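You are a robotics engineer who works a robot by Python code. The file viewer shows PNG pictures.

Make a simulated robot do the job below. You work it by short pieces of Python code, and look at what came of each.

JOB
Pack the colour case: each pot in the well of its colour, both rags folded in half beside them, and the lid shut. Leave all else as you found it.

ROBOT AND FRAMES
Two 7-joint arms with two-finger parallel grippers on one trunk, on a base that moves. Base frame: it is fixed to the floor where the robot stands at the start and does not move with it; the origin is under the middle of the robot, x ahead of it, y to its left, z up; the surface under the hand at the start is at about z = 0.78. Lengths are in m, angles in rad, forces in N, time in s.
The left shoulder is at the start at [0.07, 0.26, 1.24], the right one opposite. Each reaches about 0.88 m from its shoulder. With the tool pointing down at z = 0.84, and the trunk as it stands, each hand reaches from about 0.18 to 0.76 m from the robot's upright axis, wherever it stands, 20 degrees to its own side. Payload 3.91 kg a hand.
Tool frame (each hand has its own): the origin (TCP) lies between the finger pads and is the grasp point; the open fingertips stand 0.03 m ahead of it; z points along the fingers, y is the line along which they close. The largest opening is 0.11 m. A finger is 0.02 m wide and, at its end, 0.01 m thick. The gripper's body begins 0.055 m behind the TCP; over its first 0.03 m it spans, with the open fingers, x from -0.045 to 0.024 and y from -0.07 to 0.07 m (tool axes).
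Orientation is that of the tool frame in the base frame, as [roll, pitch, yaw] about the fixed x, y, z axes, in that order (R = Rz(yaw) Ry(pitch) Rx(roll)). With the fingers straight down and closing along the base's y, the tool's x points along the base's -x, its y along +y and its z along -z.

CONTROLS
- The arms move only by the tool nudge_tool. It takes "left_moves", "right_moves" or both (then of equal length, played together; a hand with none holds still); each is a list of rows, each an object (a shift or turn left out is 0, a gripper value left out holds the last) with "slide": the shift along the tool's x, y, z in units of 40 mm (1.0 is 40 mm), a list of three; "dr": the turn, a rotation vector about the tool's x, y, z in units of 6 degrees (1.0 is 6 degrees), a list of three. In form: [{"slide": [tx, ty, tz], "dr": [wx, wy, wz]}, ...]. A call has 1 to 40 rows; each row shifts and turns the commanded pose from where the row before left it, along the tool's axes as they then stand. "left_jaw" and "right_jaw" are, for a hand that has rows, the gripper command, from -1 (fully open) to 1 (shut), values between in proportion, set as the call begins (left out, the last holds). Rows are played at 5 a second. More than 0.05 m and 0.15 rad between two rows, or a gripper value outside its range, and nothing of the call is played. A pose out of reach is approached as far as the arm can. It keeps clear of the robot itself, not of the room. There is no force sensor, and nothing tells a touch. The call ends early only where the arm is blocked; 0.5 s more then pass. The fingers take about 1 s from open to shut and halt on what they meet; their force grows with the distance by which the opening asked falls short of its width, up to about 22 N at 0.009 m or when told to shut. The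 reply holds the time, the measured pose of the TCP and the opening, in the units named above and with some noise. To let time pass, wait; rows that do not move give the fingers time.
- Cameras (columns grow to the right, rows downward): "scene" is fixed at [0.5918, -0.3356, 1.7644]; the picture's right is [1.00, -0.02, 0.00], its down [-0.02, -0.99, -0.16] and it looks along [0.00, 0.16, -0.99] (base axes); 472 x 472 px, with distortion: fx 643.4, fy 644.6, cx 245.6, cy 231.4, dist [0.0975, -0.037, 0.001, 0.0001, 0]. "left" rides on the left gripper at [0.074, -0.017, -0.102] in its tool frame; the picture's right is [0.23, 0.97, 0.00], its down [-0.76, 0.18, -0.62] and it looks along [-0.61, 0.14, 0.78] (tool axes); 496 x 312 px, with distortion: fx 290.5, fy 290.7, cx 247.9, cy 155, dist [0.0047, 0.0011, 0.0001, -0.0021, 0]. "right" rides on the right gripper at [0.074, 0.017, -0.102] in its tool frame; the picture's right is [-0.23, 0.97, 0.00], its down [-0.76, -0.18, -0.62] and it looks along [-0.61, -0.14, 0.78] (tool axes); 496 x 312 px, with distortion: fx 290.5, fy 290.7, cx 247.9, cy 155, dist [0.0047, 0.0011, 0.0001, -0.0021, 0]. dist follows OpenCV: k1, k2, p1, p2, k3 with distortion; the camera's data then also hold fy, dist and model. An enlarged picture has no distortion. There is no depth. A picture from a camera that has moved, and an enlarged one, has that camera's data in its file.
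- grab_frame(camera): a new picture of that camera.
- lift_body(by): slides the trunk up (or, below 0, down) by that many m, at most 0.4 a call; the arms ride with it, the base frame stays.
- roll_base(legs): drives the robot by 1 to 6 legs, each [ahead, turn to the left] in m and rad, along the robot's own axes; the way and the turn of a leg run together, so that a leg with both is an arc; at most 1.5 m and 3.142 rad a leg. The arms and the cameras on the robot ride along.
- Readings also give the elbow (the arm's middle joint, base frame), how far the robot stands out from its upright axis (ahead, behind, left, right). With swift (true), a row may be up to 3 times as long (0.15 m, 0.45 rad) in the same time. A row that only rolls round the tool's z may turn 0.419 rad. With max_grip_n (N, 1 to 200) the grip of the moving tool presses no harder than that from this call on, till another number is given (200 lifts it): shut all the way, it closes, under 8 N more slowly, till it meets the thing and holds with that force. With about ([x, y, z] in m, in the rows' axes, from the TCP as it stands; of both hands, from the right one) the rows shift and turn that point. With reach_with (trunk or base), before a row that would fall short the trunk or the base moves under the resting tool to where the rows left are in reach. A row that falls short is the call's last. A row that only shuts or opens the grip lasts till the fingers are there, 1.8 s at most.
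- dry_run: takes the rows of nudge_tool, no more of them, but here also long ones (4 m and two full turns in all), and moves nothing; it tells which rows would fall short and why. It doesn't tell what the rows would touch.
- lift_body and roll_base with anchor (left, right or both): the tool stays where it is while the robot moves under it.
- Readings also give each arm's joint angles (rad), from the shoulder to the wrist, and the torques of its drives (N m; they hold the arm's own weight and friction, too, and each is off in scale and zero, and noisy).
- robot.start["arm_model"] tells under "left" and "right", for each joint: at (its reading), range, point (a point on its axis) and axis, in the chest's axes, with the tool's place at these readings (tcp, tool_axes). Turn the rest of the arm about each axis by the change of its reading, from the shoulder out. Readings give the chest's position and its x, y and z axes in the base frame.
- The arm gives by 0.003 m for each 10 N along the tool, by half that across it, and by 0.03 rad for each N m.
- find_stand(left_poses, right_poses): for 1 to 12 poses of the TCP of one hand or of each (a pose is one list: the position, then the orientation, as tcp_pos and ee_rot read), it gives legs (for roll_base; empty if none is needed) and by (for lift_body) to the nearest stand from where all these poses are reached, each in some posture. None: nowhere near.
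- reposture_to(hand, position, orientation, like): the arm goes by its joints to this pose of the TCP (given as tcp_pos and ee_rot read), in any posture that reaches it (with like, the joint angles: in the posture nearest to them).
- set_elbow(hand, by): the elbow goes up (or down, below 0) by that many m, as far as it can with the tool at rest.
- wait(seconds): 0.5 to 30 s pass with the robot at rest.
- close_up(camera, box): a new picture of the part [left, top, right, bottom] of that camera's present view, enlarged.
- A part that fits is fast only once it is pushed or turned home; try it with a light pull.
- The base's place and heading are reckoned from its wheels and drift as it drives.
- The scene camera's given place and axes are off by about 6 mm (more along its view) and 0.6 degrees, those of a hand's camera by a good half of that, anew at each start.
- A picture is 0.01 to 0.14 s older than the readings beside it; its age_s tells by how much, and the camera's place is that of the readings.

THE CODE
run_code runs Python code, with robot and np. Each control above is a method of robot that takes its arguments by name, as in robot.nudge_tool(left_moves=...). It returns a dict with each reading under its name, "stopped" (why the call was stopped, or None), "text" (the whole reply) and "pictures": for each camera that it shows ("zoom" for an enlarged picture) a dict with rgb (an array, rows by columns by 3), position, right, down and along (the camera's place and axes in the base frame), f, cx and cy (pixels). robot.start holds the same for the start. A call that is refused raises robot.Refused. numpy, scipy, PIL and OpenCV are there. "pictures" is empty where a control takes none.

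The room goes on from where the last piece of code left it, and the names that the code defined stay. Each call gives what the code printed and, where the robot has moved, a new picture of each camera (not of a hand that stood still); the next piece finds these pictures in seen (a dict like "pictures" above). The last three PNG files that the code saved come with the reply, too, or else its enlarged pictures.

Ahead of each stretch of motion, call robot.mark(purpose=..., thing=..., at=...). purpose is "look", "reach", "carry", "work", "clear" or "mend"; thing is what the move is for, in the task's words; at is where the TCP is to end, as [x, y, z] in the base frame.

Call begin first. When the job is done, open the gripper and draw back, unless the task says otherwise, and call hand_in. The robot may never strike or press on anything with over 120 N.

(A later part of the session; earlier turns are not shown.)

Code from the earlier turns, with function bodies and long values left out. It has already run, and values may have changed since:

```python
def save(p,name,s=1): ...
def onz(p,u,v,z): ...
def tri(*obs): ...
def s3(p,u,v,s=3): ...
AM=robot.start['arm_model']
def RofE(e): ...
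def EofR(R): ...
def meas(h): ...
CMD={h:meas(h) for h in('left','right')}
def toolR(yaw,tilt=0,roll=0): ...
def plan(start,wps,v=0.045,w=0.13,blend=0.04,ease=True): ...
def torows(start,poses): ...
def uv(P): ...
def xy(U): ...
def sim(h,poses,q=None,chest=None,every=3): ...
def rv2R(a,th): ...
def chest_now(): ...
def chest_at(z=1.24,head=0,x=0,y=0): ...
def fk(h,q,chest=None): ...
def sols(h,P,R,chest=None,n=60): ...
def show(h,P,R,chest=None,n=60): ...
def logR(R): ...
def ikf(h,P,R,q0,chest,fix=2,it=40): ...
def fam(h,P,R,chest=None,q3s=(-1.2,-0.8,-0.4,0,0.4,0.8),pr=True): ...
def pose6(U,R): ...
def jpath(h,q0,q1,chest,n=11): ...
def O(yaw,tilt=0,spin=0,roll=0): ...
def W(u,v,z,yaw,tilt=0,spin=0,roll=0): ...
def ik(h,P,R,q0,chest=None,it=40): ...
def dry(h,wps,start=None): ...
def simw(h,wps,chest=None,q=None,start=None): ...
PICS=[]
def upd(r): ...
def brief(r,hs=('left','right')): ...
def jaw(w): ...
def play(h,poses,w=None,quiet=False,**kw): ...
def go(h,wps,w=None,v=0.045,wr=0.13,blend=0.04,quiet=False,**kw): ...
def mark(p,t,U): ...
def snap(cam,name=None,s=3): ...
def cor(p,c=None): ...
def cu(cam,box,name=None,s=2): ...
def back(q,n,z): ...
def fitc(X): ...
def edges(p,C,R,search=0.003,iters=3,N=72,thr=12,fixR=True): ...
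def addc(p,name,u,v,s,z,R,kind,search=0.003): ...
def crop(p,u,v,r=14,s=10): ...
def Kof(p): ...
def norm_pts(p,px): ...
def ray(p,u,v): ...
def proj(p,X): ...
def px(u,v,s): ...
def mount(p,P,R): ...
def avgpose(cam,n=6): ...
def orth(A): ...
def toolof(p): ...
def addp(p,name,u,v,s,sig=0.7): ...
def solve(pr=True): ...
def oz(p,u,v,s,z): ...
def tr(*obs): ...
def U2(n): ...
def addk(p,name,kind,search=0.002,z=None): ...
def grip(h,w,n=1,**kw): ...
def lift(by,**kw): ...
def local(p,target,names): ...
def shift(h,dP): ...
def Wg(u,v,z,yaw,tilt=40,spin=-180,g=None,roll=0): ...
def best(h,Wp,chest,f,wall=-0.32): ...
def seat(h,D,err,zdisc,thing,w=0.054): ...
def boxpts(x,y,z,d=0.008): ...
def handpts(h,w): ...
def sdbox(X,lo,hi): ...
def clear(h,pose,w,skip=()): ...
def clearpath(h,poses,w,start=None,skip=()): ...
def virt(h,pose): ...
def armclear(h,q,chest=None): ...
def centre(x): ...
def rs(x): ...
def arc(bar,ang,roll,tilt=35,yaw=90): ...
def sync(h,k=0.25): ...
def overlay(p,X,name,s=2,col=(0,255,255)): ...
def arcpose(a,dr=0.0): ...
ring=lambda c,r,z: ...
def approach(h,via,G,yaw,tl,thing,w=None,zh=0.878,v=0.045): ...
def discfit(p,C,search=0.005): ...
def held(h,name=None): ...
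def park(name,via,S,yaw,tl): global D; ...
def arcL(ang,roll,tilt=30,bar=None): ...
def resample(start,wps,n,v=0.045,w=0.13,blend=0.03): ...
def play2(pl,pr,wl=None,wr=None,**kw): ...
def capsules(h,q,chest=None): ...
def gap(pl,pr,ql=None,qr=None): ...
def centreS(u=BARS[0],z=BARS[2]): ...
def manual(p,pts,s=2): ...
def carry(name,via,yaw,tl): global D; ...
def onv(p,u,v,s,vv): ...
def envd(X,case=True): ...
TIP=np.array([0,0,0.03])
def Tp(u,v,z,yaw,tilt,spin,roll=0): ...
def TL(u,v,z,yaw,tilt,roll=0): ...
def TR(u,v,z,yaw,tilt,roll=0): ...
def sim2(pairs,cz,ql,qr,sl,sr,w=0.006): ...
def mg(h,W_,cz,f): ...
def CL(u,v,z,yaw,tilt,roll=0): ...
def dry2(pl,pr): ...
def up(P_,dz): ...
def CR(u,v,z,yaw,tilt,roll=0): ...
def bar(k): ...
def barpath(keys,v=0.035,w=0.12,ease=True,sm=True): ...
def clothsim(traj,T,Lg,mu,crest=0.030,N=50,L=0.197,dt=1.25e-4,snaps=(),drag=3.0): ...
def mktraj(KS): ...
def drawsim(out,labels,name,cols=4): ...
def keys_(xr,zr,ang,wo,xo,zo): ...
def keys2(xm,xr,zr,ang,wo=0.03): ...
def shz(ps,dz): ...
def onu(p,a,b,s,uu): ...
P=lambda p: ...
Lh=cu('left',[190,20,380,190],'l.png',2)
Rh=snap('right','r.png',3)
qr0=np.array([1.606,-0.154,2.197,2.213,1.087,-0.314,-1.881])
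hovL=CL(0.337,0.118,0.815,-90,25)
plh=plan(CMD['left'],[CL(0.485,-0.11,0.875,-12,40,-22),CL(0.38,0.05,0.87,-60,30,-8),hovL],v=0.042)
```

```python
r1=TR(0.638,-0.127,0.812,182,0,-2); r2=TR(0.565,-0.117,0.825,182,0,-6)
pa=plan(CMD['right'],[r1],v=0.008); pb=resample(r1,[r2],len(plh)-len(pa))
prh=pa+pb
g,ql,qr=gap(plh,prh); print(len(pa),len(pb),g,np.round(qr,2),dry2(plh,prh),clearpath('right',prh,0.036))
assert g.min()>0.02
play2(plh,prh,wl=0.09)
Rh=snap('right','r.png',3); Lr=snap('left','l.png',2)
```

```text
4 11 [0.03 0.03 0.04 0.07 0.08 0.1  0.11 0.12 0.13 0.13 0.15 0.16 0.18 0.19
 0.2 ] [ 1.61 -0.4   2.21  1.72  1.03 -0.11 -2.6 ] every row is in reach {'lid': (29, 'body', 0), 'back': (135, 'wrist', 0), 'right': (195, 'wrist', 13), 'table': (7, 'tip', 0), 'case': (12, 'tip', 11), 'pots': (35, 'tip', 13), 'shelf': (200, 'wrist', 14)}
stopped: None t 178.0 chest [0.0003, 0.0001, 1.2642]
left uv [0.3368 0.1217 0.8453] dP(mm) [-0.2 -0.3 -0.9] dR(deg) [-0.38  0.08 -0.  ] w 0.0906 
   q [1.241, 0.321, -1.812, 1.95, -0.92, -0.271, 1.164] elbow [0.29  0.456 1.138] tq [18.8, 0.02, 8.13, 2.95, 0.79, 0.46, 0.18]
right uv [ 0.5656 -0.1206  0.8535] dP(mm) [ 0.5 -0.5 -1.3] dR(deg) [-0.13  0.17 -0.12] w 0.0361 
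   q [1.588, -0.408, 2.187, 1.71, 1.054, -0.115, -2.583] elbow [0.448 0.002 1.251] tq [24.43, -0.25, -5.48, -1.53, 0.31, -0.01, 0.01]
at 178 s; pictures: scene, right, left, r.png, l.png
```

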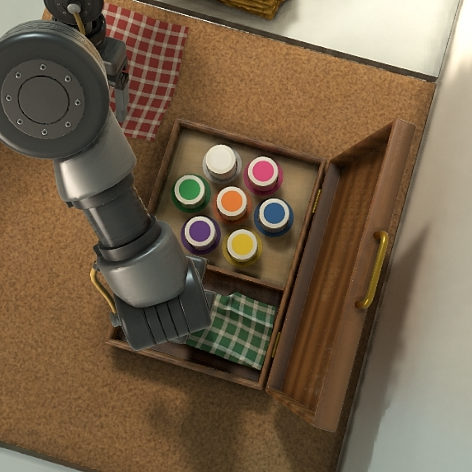

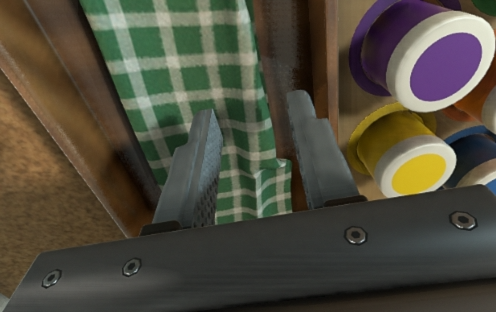

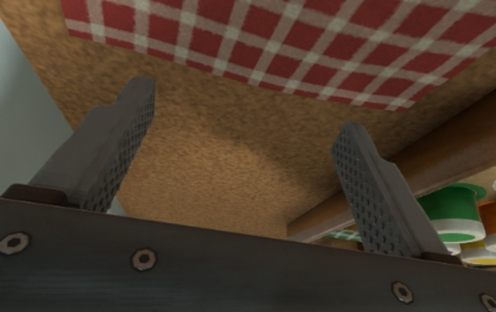

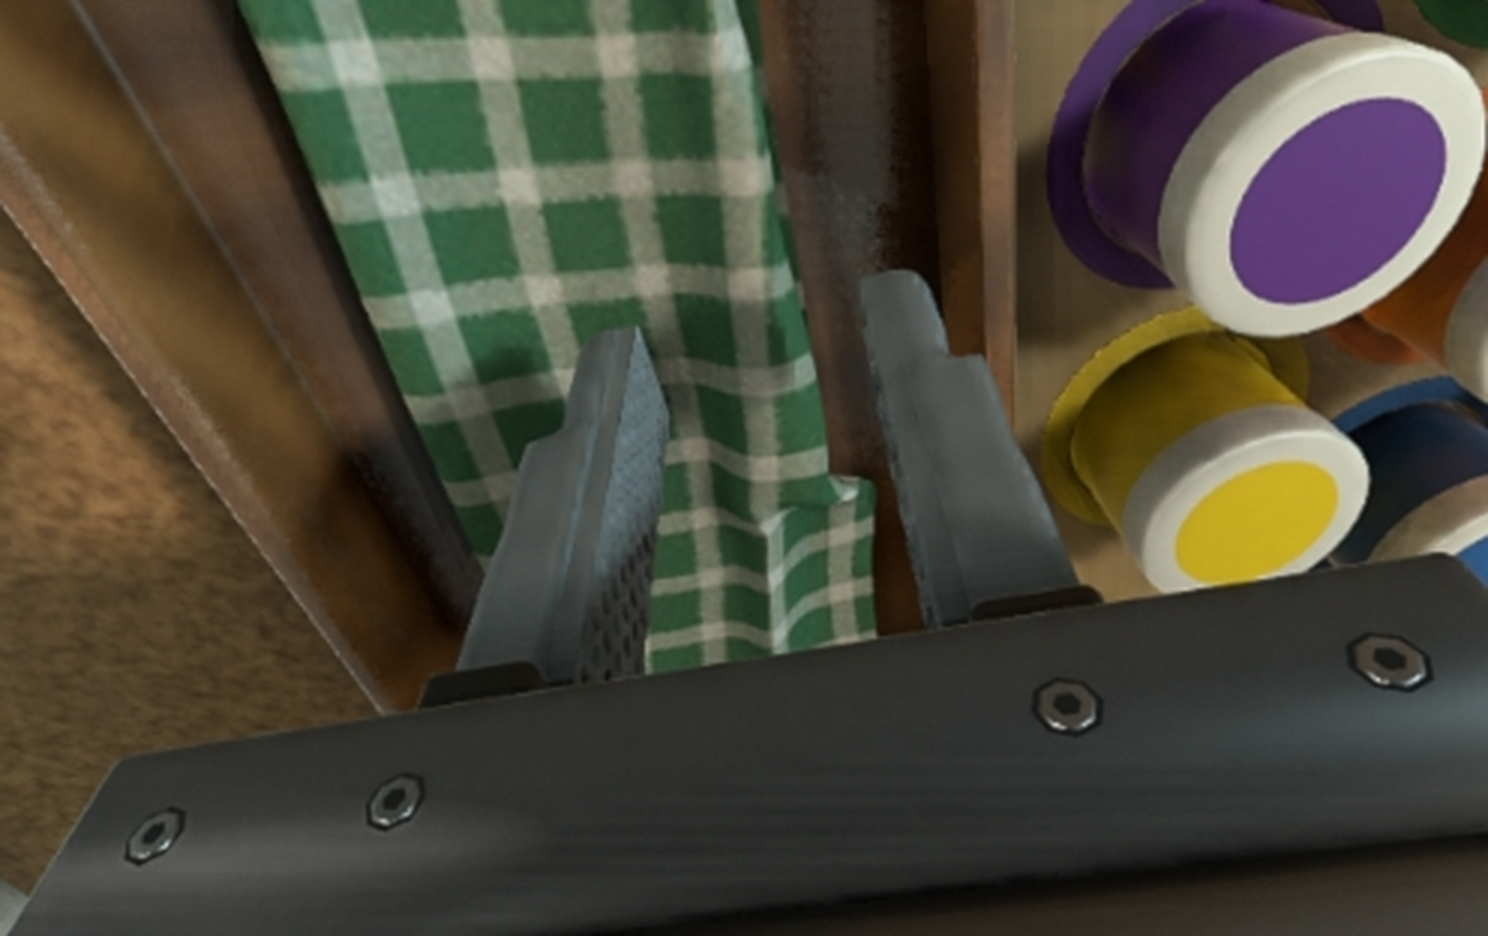

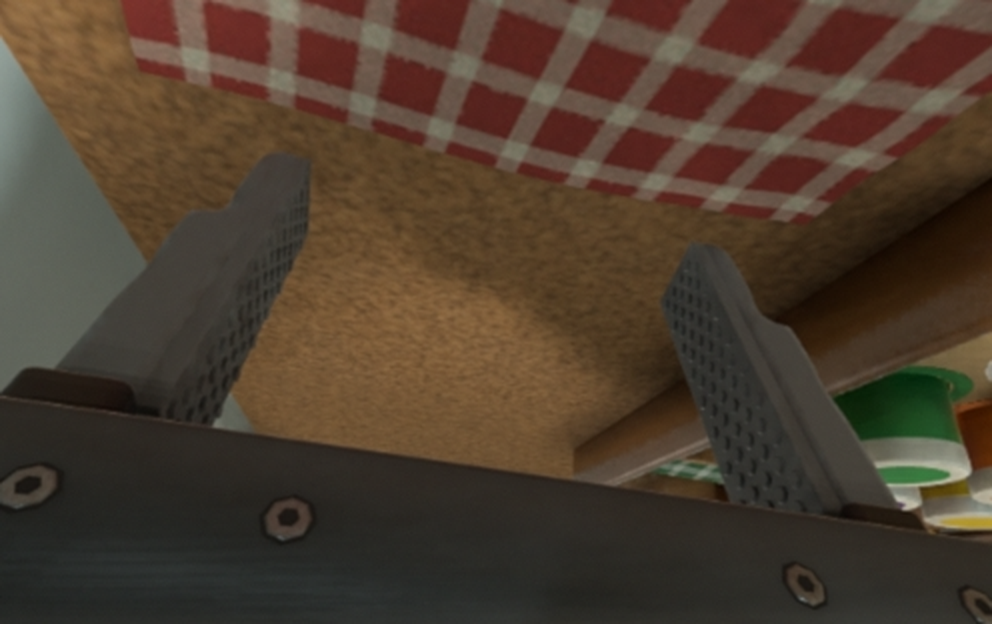

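```python
R3=cu('right',[190,0,310,220],'r.png',3)
S3=cu('scene',[180,275,290,385],'s.png',2)
prevR=[p for p in PICS if p['cam']=='right'][-2]
for a,b in (((745,180),(765,458)),((645,178),(697,450)),((737,25),(757,383)),((620,35),(678,372)),((497,200),(None,None)),):
    if b[0]: print(tr((prevR,*a,3),(Rh,*b,3)))
for z in(0.792,0.797,0.802): print(z,[tuple(oz(Rh,a,b,3,z)[:2]) for a,b in((750,52),(775,175),(797,283),(815,370),(828,455))])
```

```text
(array([ 0.6068, -0.122 ,  0.7999]), [0.0009, 0.0009])
(array([ 0.6061, -0.137 ,  0.7923]), [0.0008, 0.0008])
(array([ 0.587 , -0.1195,  0.7995]), [0.0004, 0.0004])
(array([ 0.5874, -0.1362,  0.787 ]), [0.0003, 0.0003])
0.792 [(np.float64(0.5246), np.float64(-0.1075)), (np.float64(0.5469), np.float64(-0.107)), (np.float64(0.5701), np.float64(-0.1065)), (np.float64(0.5918), np.float64(-0.1059)), (np.float64(0.616), np.float64(-0.1063))]
0.797 [(np.float64(0.5235), np.float64(-0.1079)), (np.float64(0.5451), np.float64(-0.1074)), (np.float64(0.5676), np.float64(-0.1069)), (np.float64(0.5887), np.float64(-0.1063)), (np.float64(0.6121), np.float64(-0.1067))]
0.802 [(np.float64(0.5223), np.float64(-0.1082)), (np.float64(0.5433), np.float64(-0.1078)), (np.float64(0.5651), np.float64(-0.1072)), (np.float64(0.5855), np.float64(-0.1067)), (np.float64(0.6082), np.float64(-0.1071))]
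at 178 s; pictures: r.png, s.png
```

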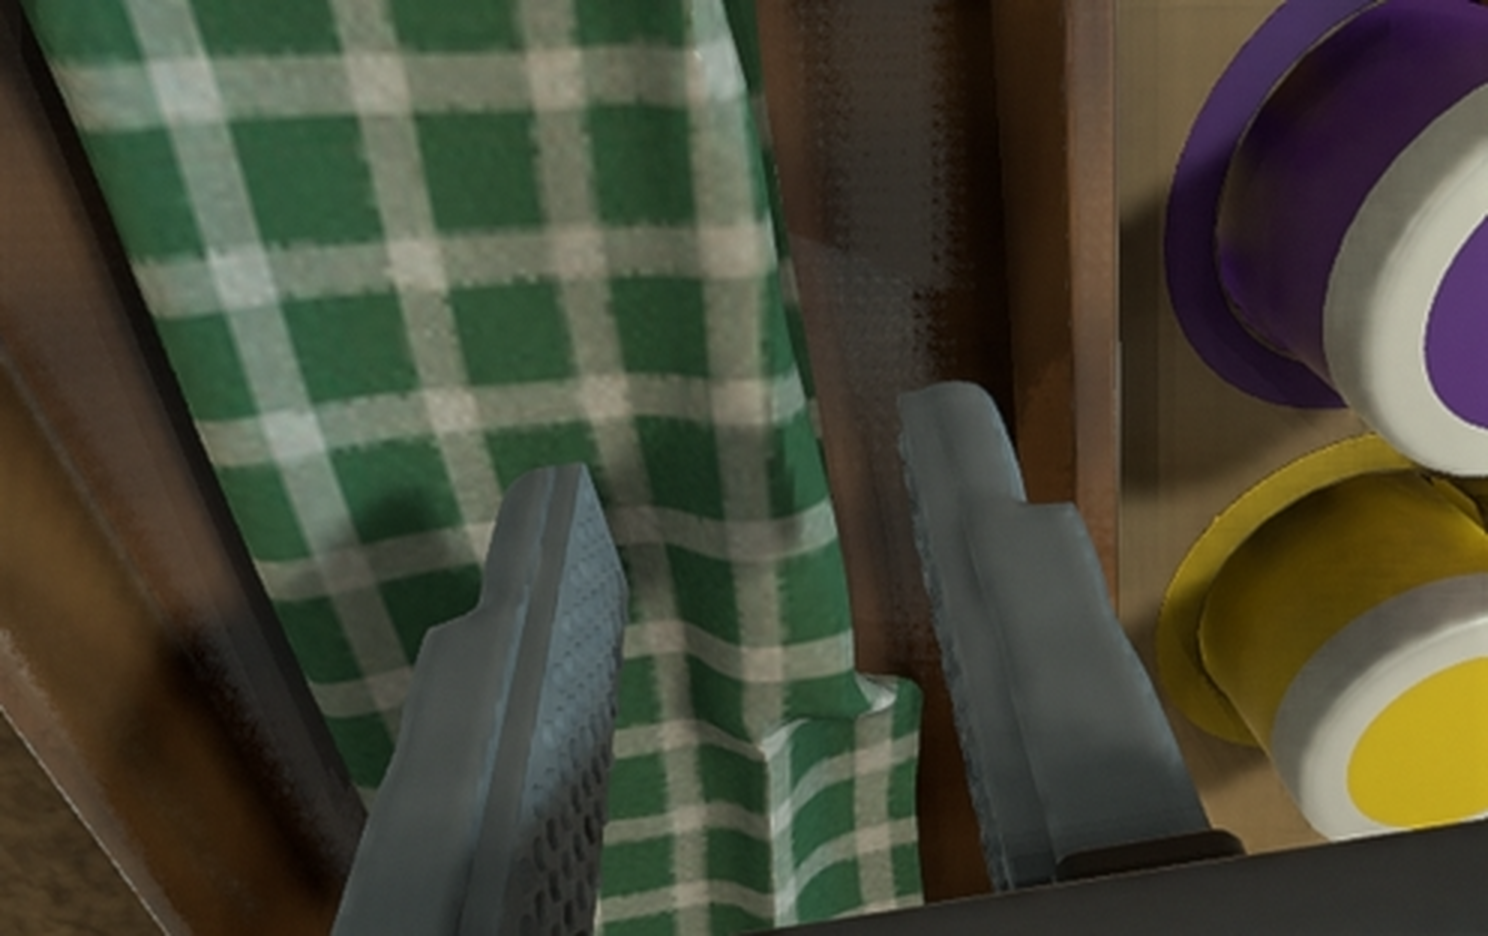

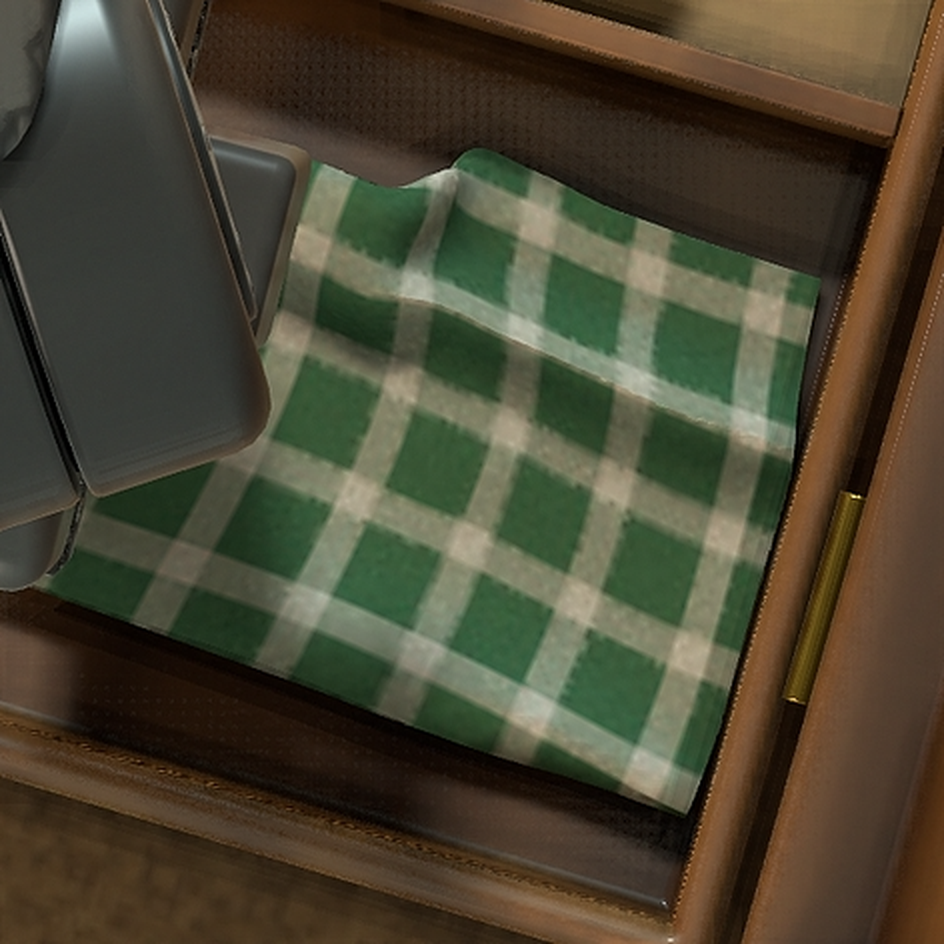

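```python
sync('right')
for tl,rl in((0,-6),(6,-3),(6,-6),(10,-3),(12,0)):
    wp=[TR(0.546,-0.119,0.812,181,tl,rl),TR(0.542,-0.119,0.7905+0.01*np.sin(np.radians(tl)),180,tl,rl)]
    ps=plan(CMD['right'],wp,v=0.014,blend=0.006)
    p2=plan(ps[-1],[TR(0.542,-0.122,0.812,180,tl,-10),TR(0.542,-0.108,0.816,180,tl,-34),TR(0.542,-0.112,0.802,180,tl,-28),TR(0.542,-0.124,0.789,180,tl,rl)],v=0.012)
    g,_,qr=gap([CMD['left']]*len(ps),ps)
    print(tl,rl,dry('right',ps+p2)[:150],np.round(qr,2),clearpath('right',ps,0.028)['case'],clearpath('right',ps,0.028)['pots'],clearpath('right',p2,0.003)['case'],g.min())
```

```text
0 -6 every row is in reach [ 1.56 -0.4   2.28  1.75  0.95 -0.18 -2.59] (14, 'tip', 0) (38, 'finger', 2) (19, 'tip', 5) 0.19
6 -3 every row is in reach [ 1.54 -0.39  2.25  1.64  0.99 -0.02 -2.51] (12, 'finger', 3) (37, 'finger', 1) (19, 'tip', 5) 0.19
6 -6 every row is in reach [ 1.53 -0.37  2.22  1.64  1.06 -0.06 -2.53] (14, 'tip', 0) (38, 'finger', 1) (20, 'tip', 4) 0.19
10 -3 every row is in reach [ 1.52 -0.37  2.21  1.56  1.06  0.06 -2.46] (12, 'finger', 3) (34, 'body', 3) (19, 'tip', 5) 0.19
12 0 every row is in reach [ 1.53 -0.37  2.22  1.52  1.04  0.15 -2.42] (10, 'finger', 4) (28, 'body', 4) (19, 'tip', 5) 0.19
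at 178 s; pictures: scene
```

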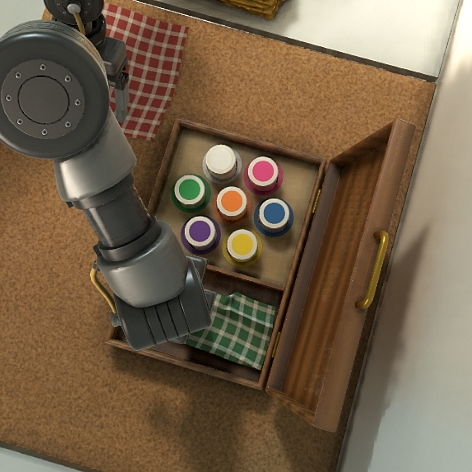

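```python
tl,rl=5,-4
wp=[TR(0.547,-0.119,0.810,181,tl,rl),TR(0.542,-0.119,0.7912,180,tl,rl)]
ps=plan(CMD['right'],wp,v=0.012,blend=0.006); print(dry('right',ps))
mark('mend','green rag',[0.542,-0.12,0.821])
play('right',ps,w=0.028)
print(uv(meas('right')[0]+meas('right')[1]@TIP))
R3=cu('right',[150,0,350,170],'r.png',2)
```

```text
every row is in reach
stopped: None t 179.4 chest [0.0001, -0.0006, 1.2632]
right uv [ 0.5448 -0.1219  0.8197] dP(mm) [ 0.2 -0.8 -1.3] dR(deg) [-0.2  -0.18  0.12] w 0.028 
   q [1.518, -0.408, 2.197, 1.653, 1.035, -0.068, -2.508] elbow [0.447 0.003 1.227] tq [23.47, -1.31, -4.77, -0.99, 0.24, -0.04, 0.07]
[ 0.5423 -0.1199  0.7899]
at 179 s; pictures: scene, right, r.png
```

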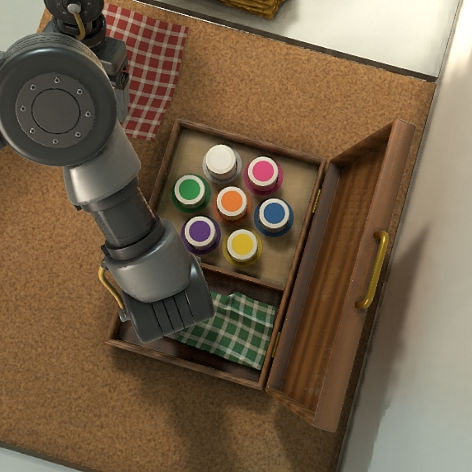

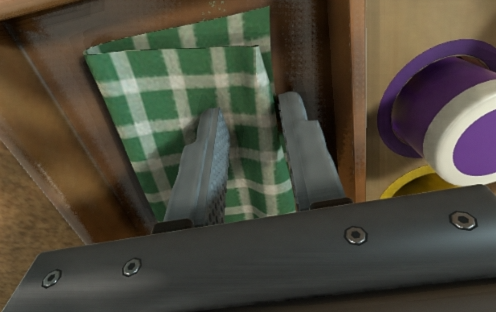

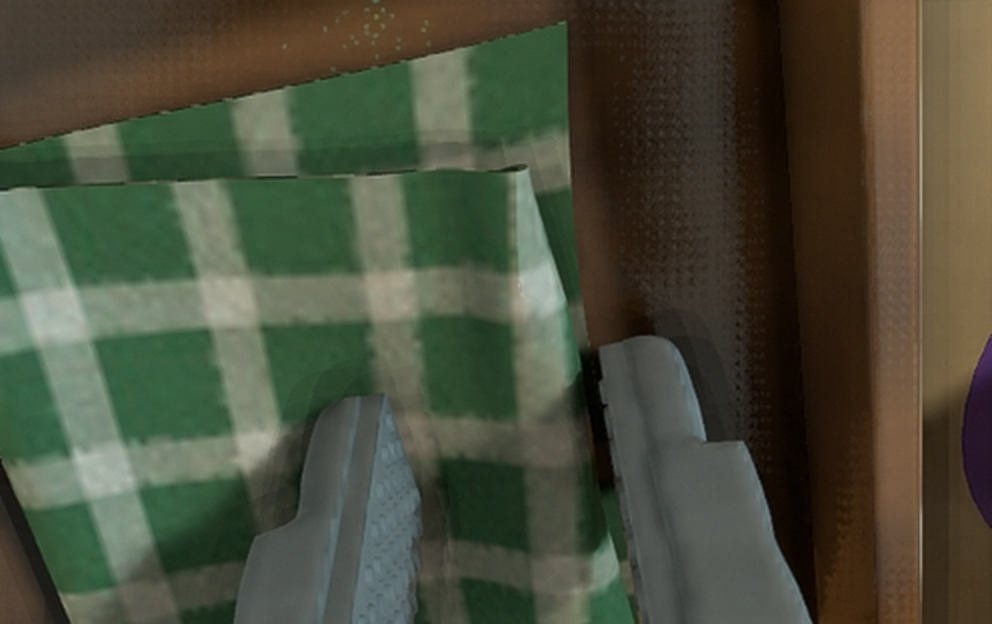

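```python
grip('right',0.003)
R3=cu('right',[150,0,350,170],'r.png',2)
```

```text
stopped: None t 180.2 chest [0.0001, -0.0008, 1.2632]
right uv [ 0.5449 -0.122   0.8201] dP(mm) [ 0.3 -0.9 -0.9] dR(deg) [-0.14 -0.12  0.17] w 0.0046 
   q [1.52, -0.41, 2.197, 1.653, 1.035, -0.068, -2.508] elbow [0.447 0.003 1.227] tq [23.25, -0.52, -4.47, -1.24, 0.29, -0.05, 0.01]
at 180 s; pictures: scene, right, r.png
```

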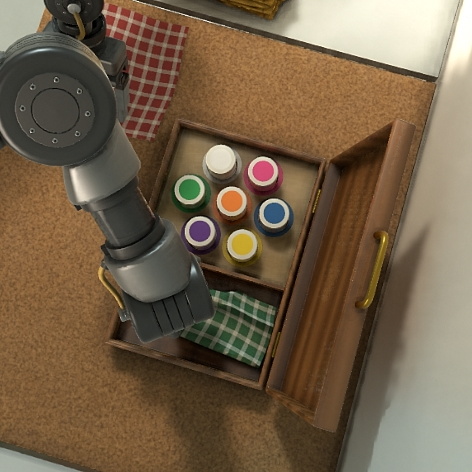

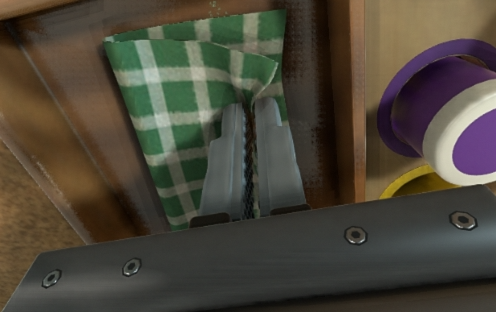

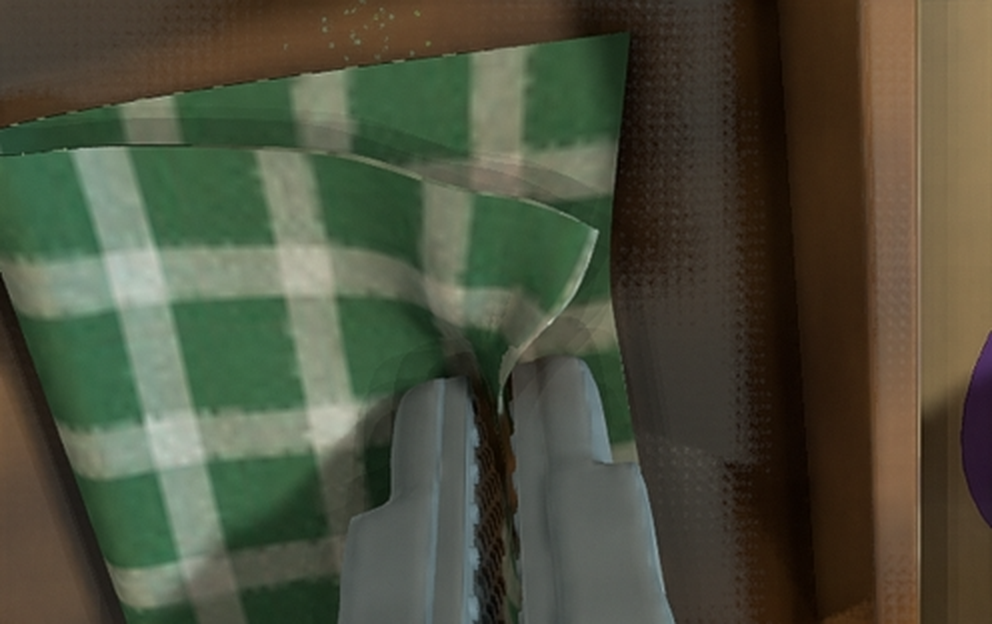

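```python
wp=[TR(0.539,-0.122,0.812,182,5,-10),TR(0.536,-0.113,0.820,183,5,-36)]
ps=plan(CMD['right'],wp,v=0.012,w=0.11,blend=0.006); print(len(ps),dry('right',ps),clearpath('right',ps,0.005))
play('right',ps)
R3=snap('right','r.png',2); S3=cu('scene',[110,230,290,390],'s.png',2)
```

```text
7 every row is in reach {'lid': (113, 'wrist', 6), 'back': (213, 'wrist', 5), 'right': (94, 'wrist', 6), 'table': (9, 'tip', 0), 'case': (24, 'tip', 4), 'pots': (44, 'body', 0), 'shelf': (132, 'wrist', 6)}
stopped: None t 182.1 chest [0.0008, 0.0005, 1.2598]
right uv [ 0.5397 -0.1317  0.8428] dP(mm) [ 0.2 -1.3 -1.4] dR(deg) [ 0.04 -0.14 -0.23] w 0.0038 
   q [1.539, 0.0, 2.367, 1.607, 1.41, -0.096, -2.991] elbow [ 0.512 -0.134  1.226] tq [23.38, -0.26, -3.27, -1.86, 1.2, -0.02, 0.03]
at 182 s; pictures: scene, right, r.png, s.png
```

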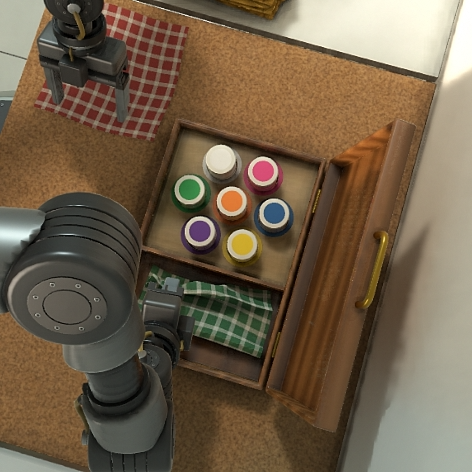

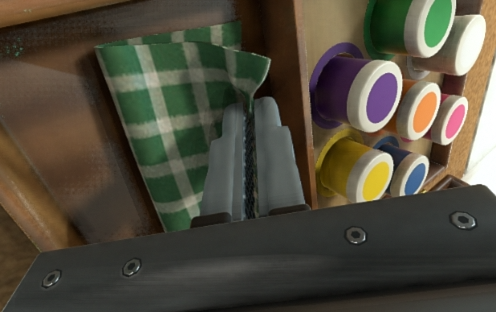

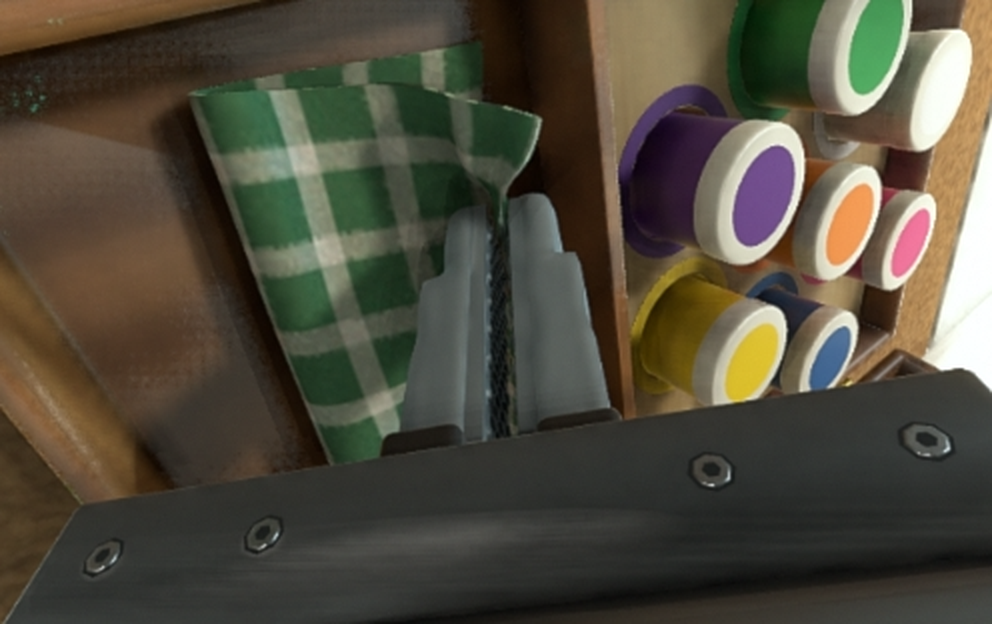

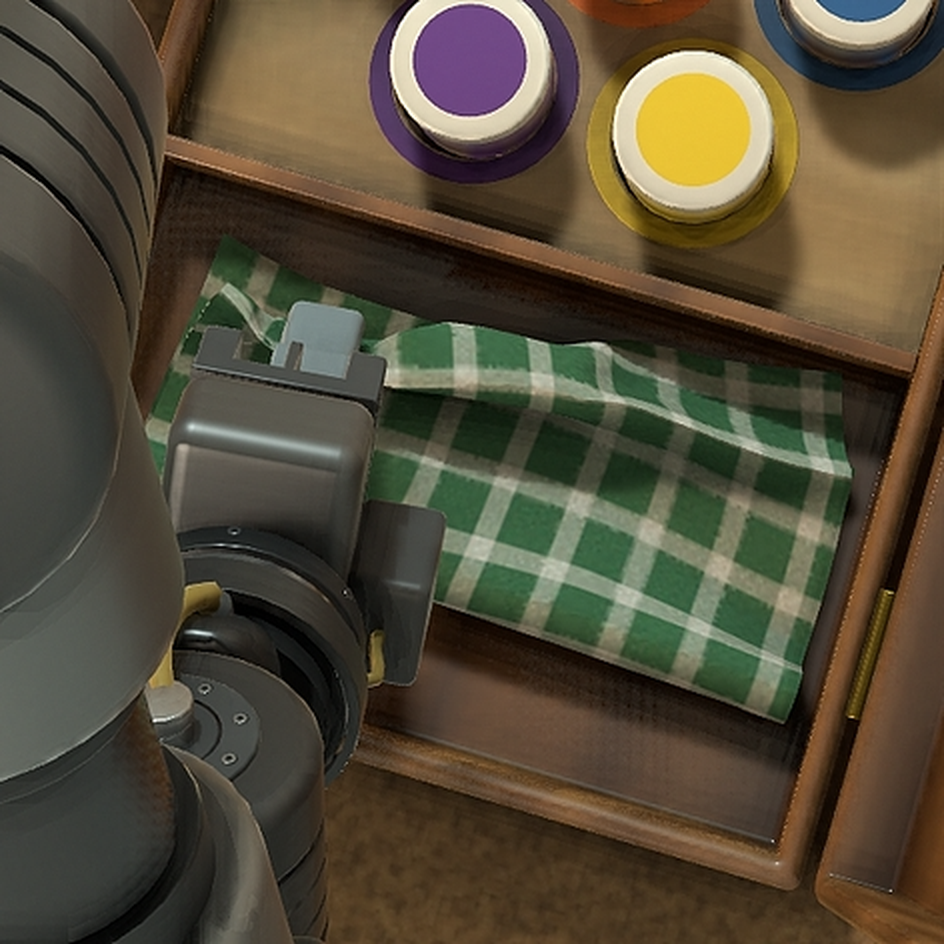

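```python
R3=cu('right',[190,10,310,120],'r.png',2); S3=cu('scene',[135,260,245,320],'s.png',3)
```

```text
at 182 s; pictures: r.png, s.png
```

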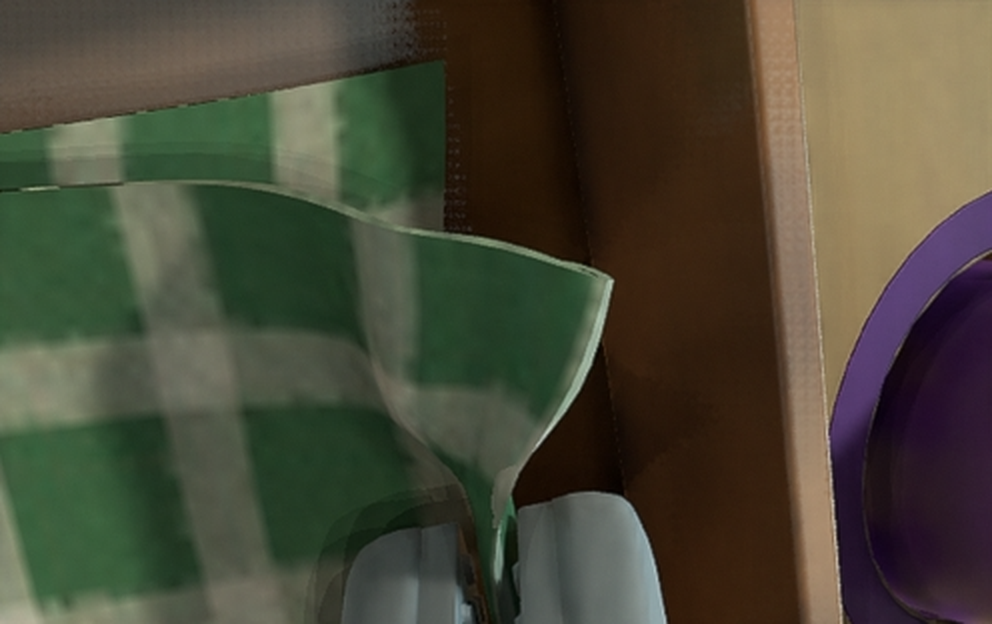

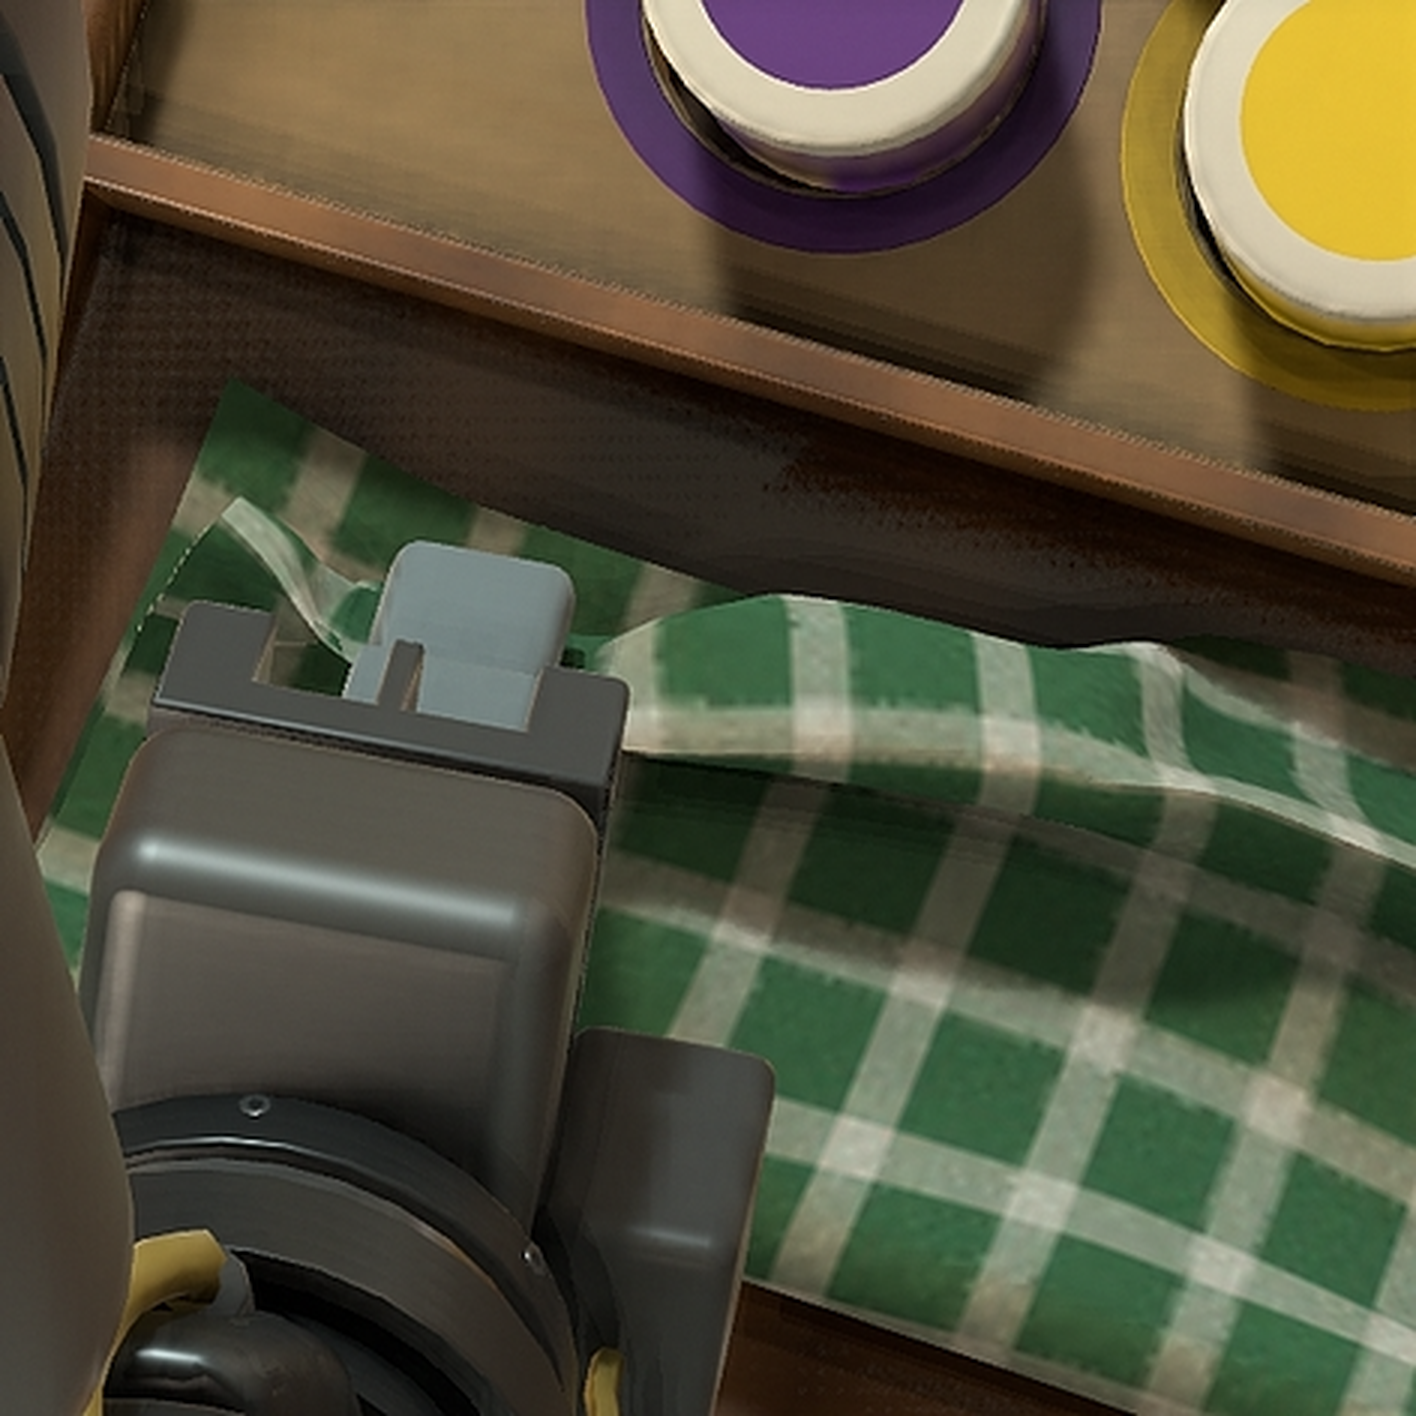

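```python
print('crest near',tr((R3,608,280,2),(S3,238,500,3)))
print('bottom corner',tr((R3,443,62,2),(S3,232,378,3)))
for uu in(0.497,0.503):
    print([tuple(np.round(onu(R3,a,b,2,uu)[1:],3).tolist()) for a,b in((608,280),(500,243),(385,226),(280,193),(150,184),(0,191))])
Sx=cu('scene',[130,250,290,380],'s.png',2)
for nm,(a,b) in dict(hemnose1=(790,597),hemnose2=(1000,635),twist=(1160,645)).items(): print(nm,oz(S3,a,b,3,0.81))
```

```text
crest near (array([ 0.5068, -0.1074,  0.8327]), [0.0006, 0.0006])
bottom corner (array([ 0.4944, -0.092 ,  0.7899]), [0.0004, 0.0004])
[(-0.132, 0.866), (-0.129, 0.851), (-0.129, 0.837), (-0.125, 0.815), (-0.127, 0.793), (-0.133, 0.771)]
[(-0.118, 0.846), (-0.114, 0.828), (-0.114, 0.81), (-0.109, 0.782), (-0.111, 0.755), (-0.12, 0.728)]
hemnose1 [ 0.567  -0.0992  0.81  ]
hemnose2 [ 0.5916 -0.0967  0.81  ]
twist [ 0.6096 -0.0927  0.81  ]
at 182 s; pictures: s.png
```

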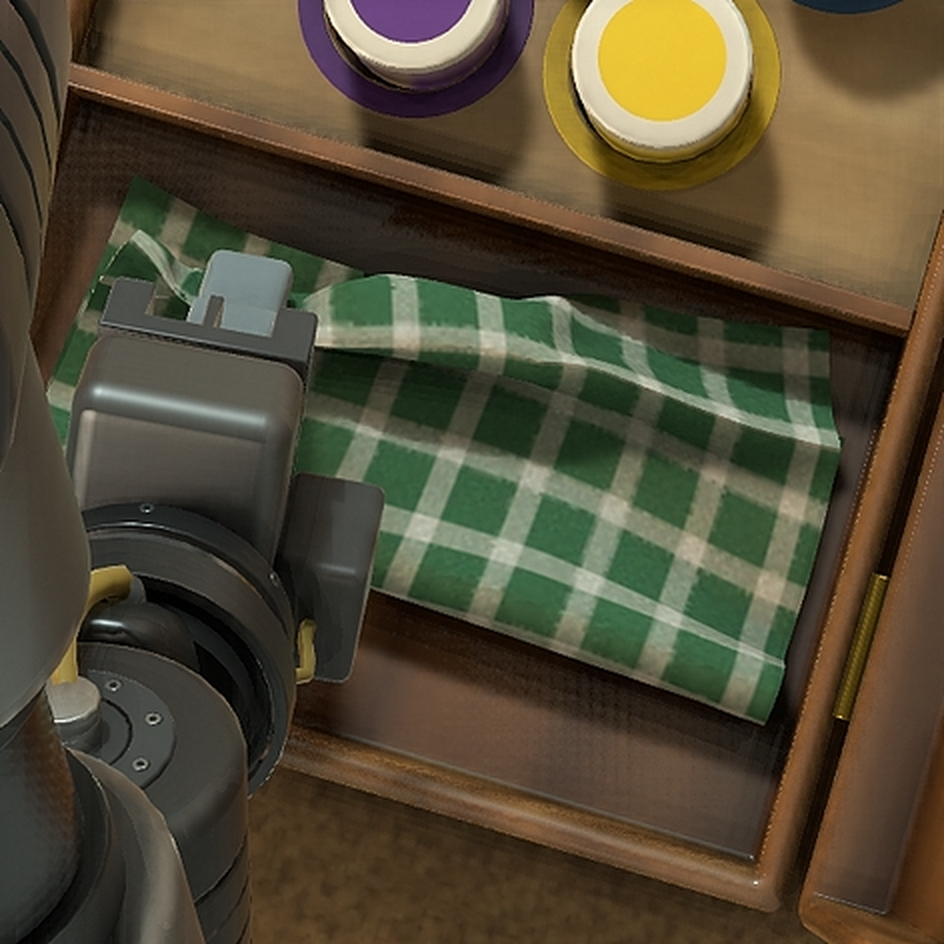

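```python
sync('right')
wp=[TR(0.536,-0.114,0.803,182,5,-36),TR(0.536,-0.124,0.798,182,5,-35),TR(0.536,-0.136,0.7955,182,5,-32)]
ps=plan(CMD['right'],wp,v=0.008,w=0.11,blend=0.004); print(len(ps),dry('right',ps),clearpath('right',ps,0.005))
play('right',ps)
R3=snap('right','r.png',2); S3=cu('scene',[110,230,290,390],'s.png',2); R4=cu('right',[190,10,310,120],'r2.png',2)
```

```text
6 every row is in reach {'lid': (112, 'wrist', 2), 'back': (214, 'wrist', 0), 'right': (84, 'wrist', 4), 'table': (4, 'tip', 5), 'case': (7, 'body', 3), 'pots': (49, 'tip', 0), 'shelf': (125, 'wrist', 4)}
stopped: None t 183.8 chest [0.0006, 0.0004, 1.2598]
right uv [ 0.5402 -0.1518  0.8226] dP(mm) [ 1.1 -0.   1.8] dR(deg) [-0.07 -0.29  0.16] w 0.0038 
   q [1.501, 0.0, 2.344, 1.587, 1.361, -0.122, -2.969] elbow [ 0.51  -0.135  1.214] tq [23.0, -0.62, -3.52, -1.4, 1.04, -0.13, -0.01]
at 184 s; pictures: scene, right, r.png, s.png, r2.png
```

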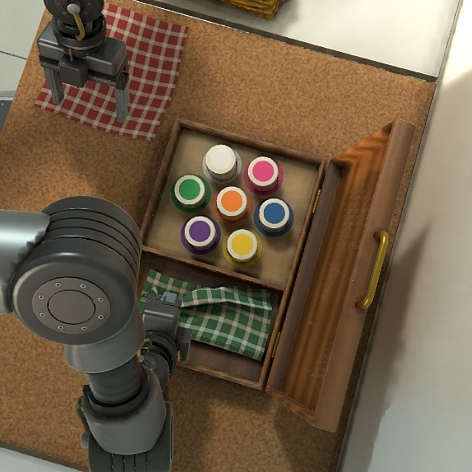

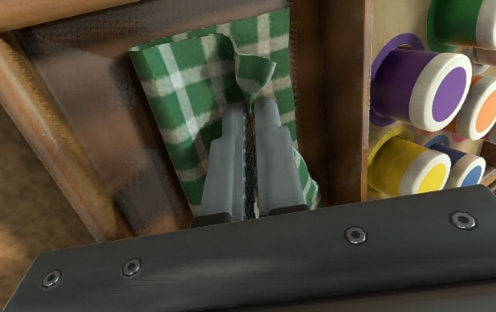

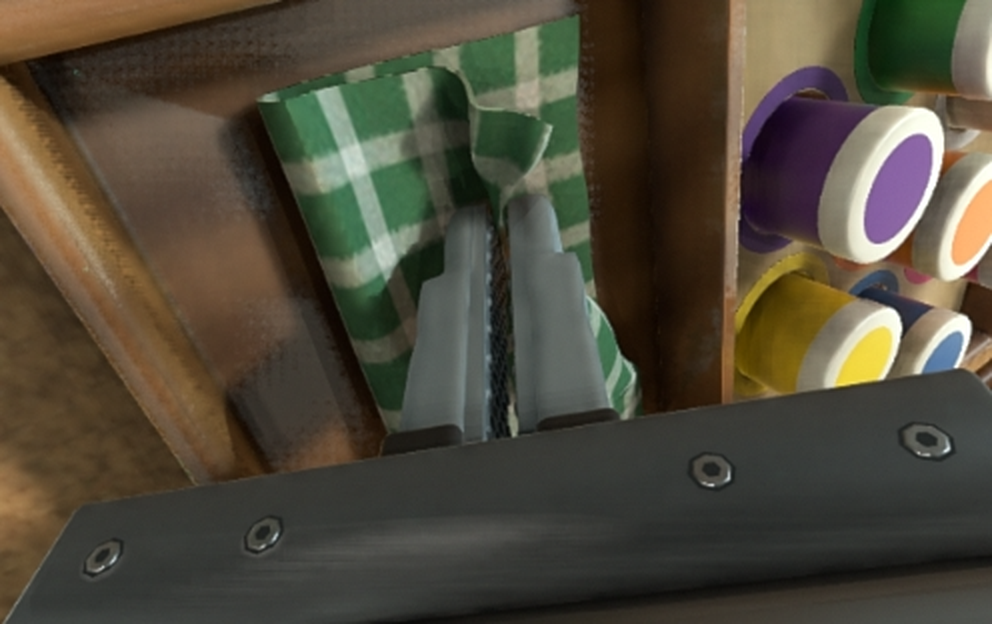

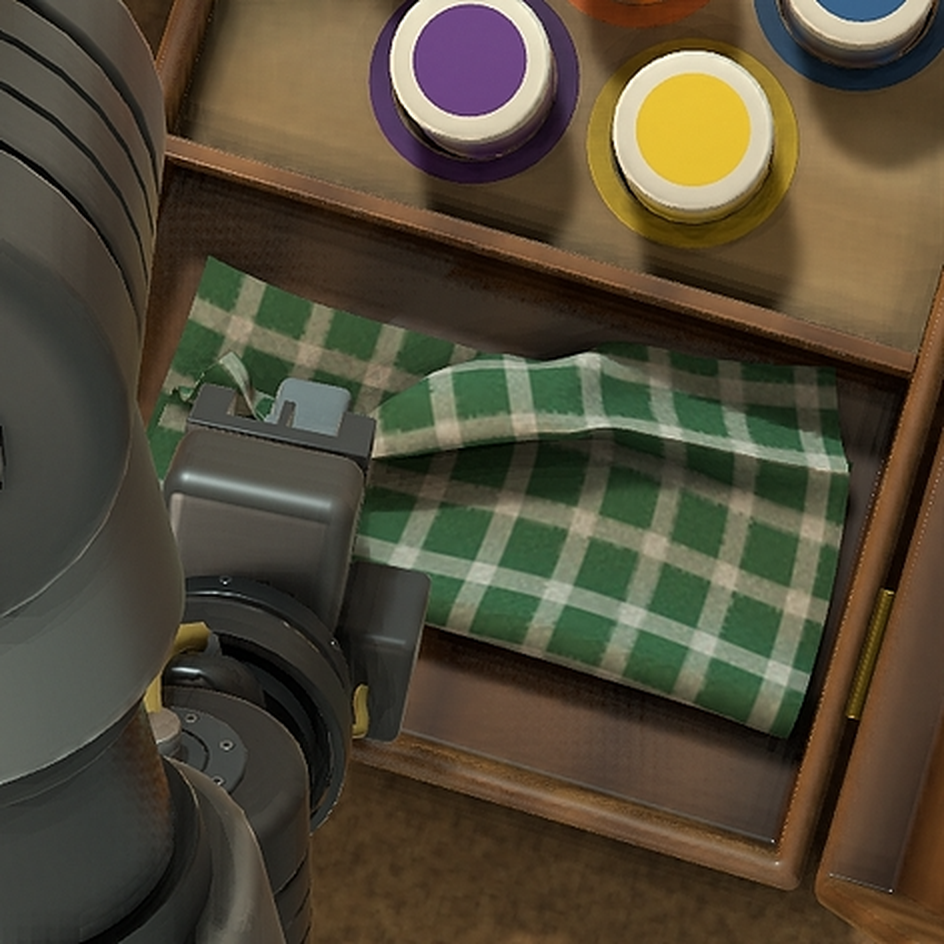

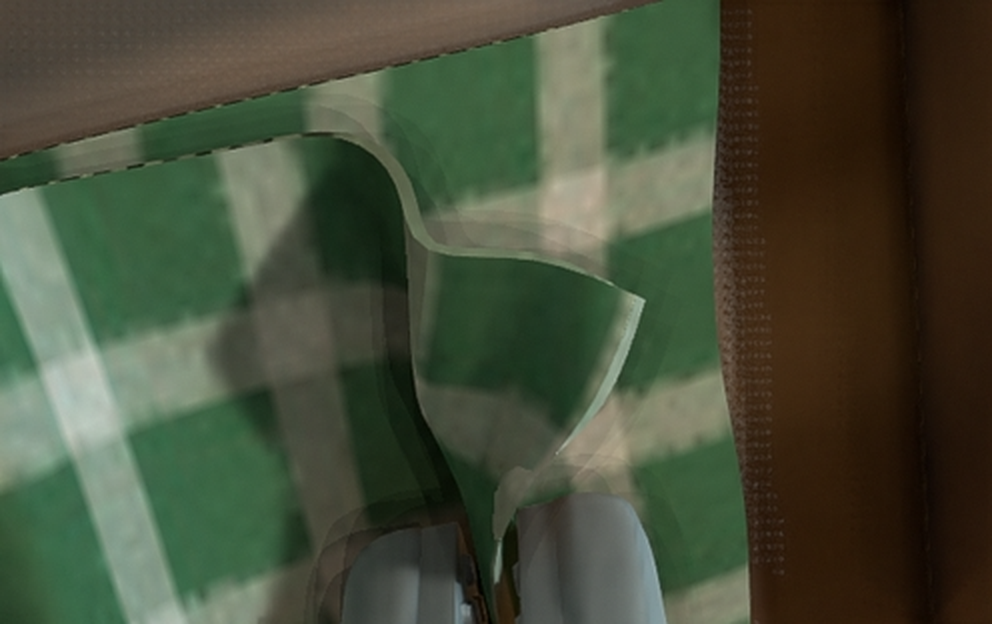

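```python
S4=cu('scene',[130,262,210,342],'s.png',2)
print('crest near',tr((R4,643,298,2),(S3,232,352,2)))
print('bottom corner',oz(S3,208,257,2,0.79),'top far corner',oz(S3,836,367,2,0.792),'apex',oz(S3,790,738,2,0.797),oz(S3,430,628,2,0.797),oz(R3,260,100,2,0.797))
print(uv(meas('right')[0]+meas('right')[1]@TIP))
R5=cu('right',[215,25,290,100],'r.png',2)
```

```text
crest near (array([ 0.5092, -0.1241,  0.8088]), [0.0002, 0.0002])
bottom corner [ 0.4915 -0.0996  0.79  ] top far corner [ 0.675  -0.0799  0.792 ] apex [ 0.6908 -0.184   0.797 ] [ 0.5846 -0.1829  0.797 ] [ 0.488  -0.1814  0.797 ]
[ 0.5372 -0.1361  0.7972]
at 184 s; pictures: s.png, r.png
```

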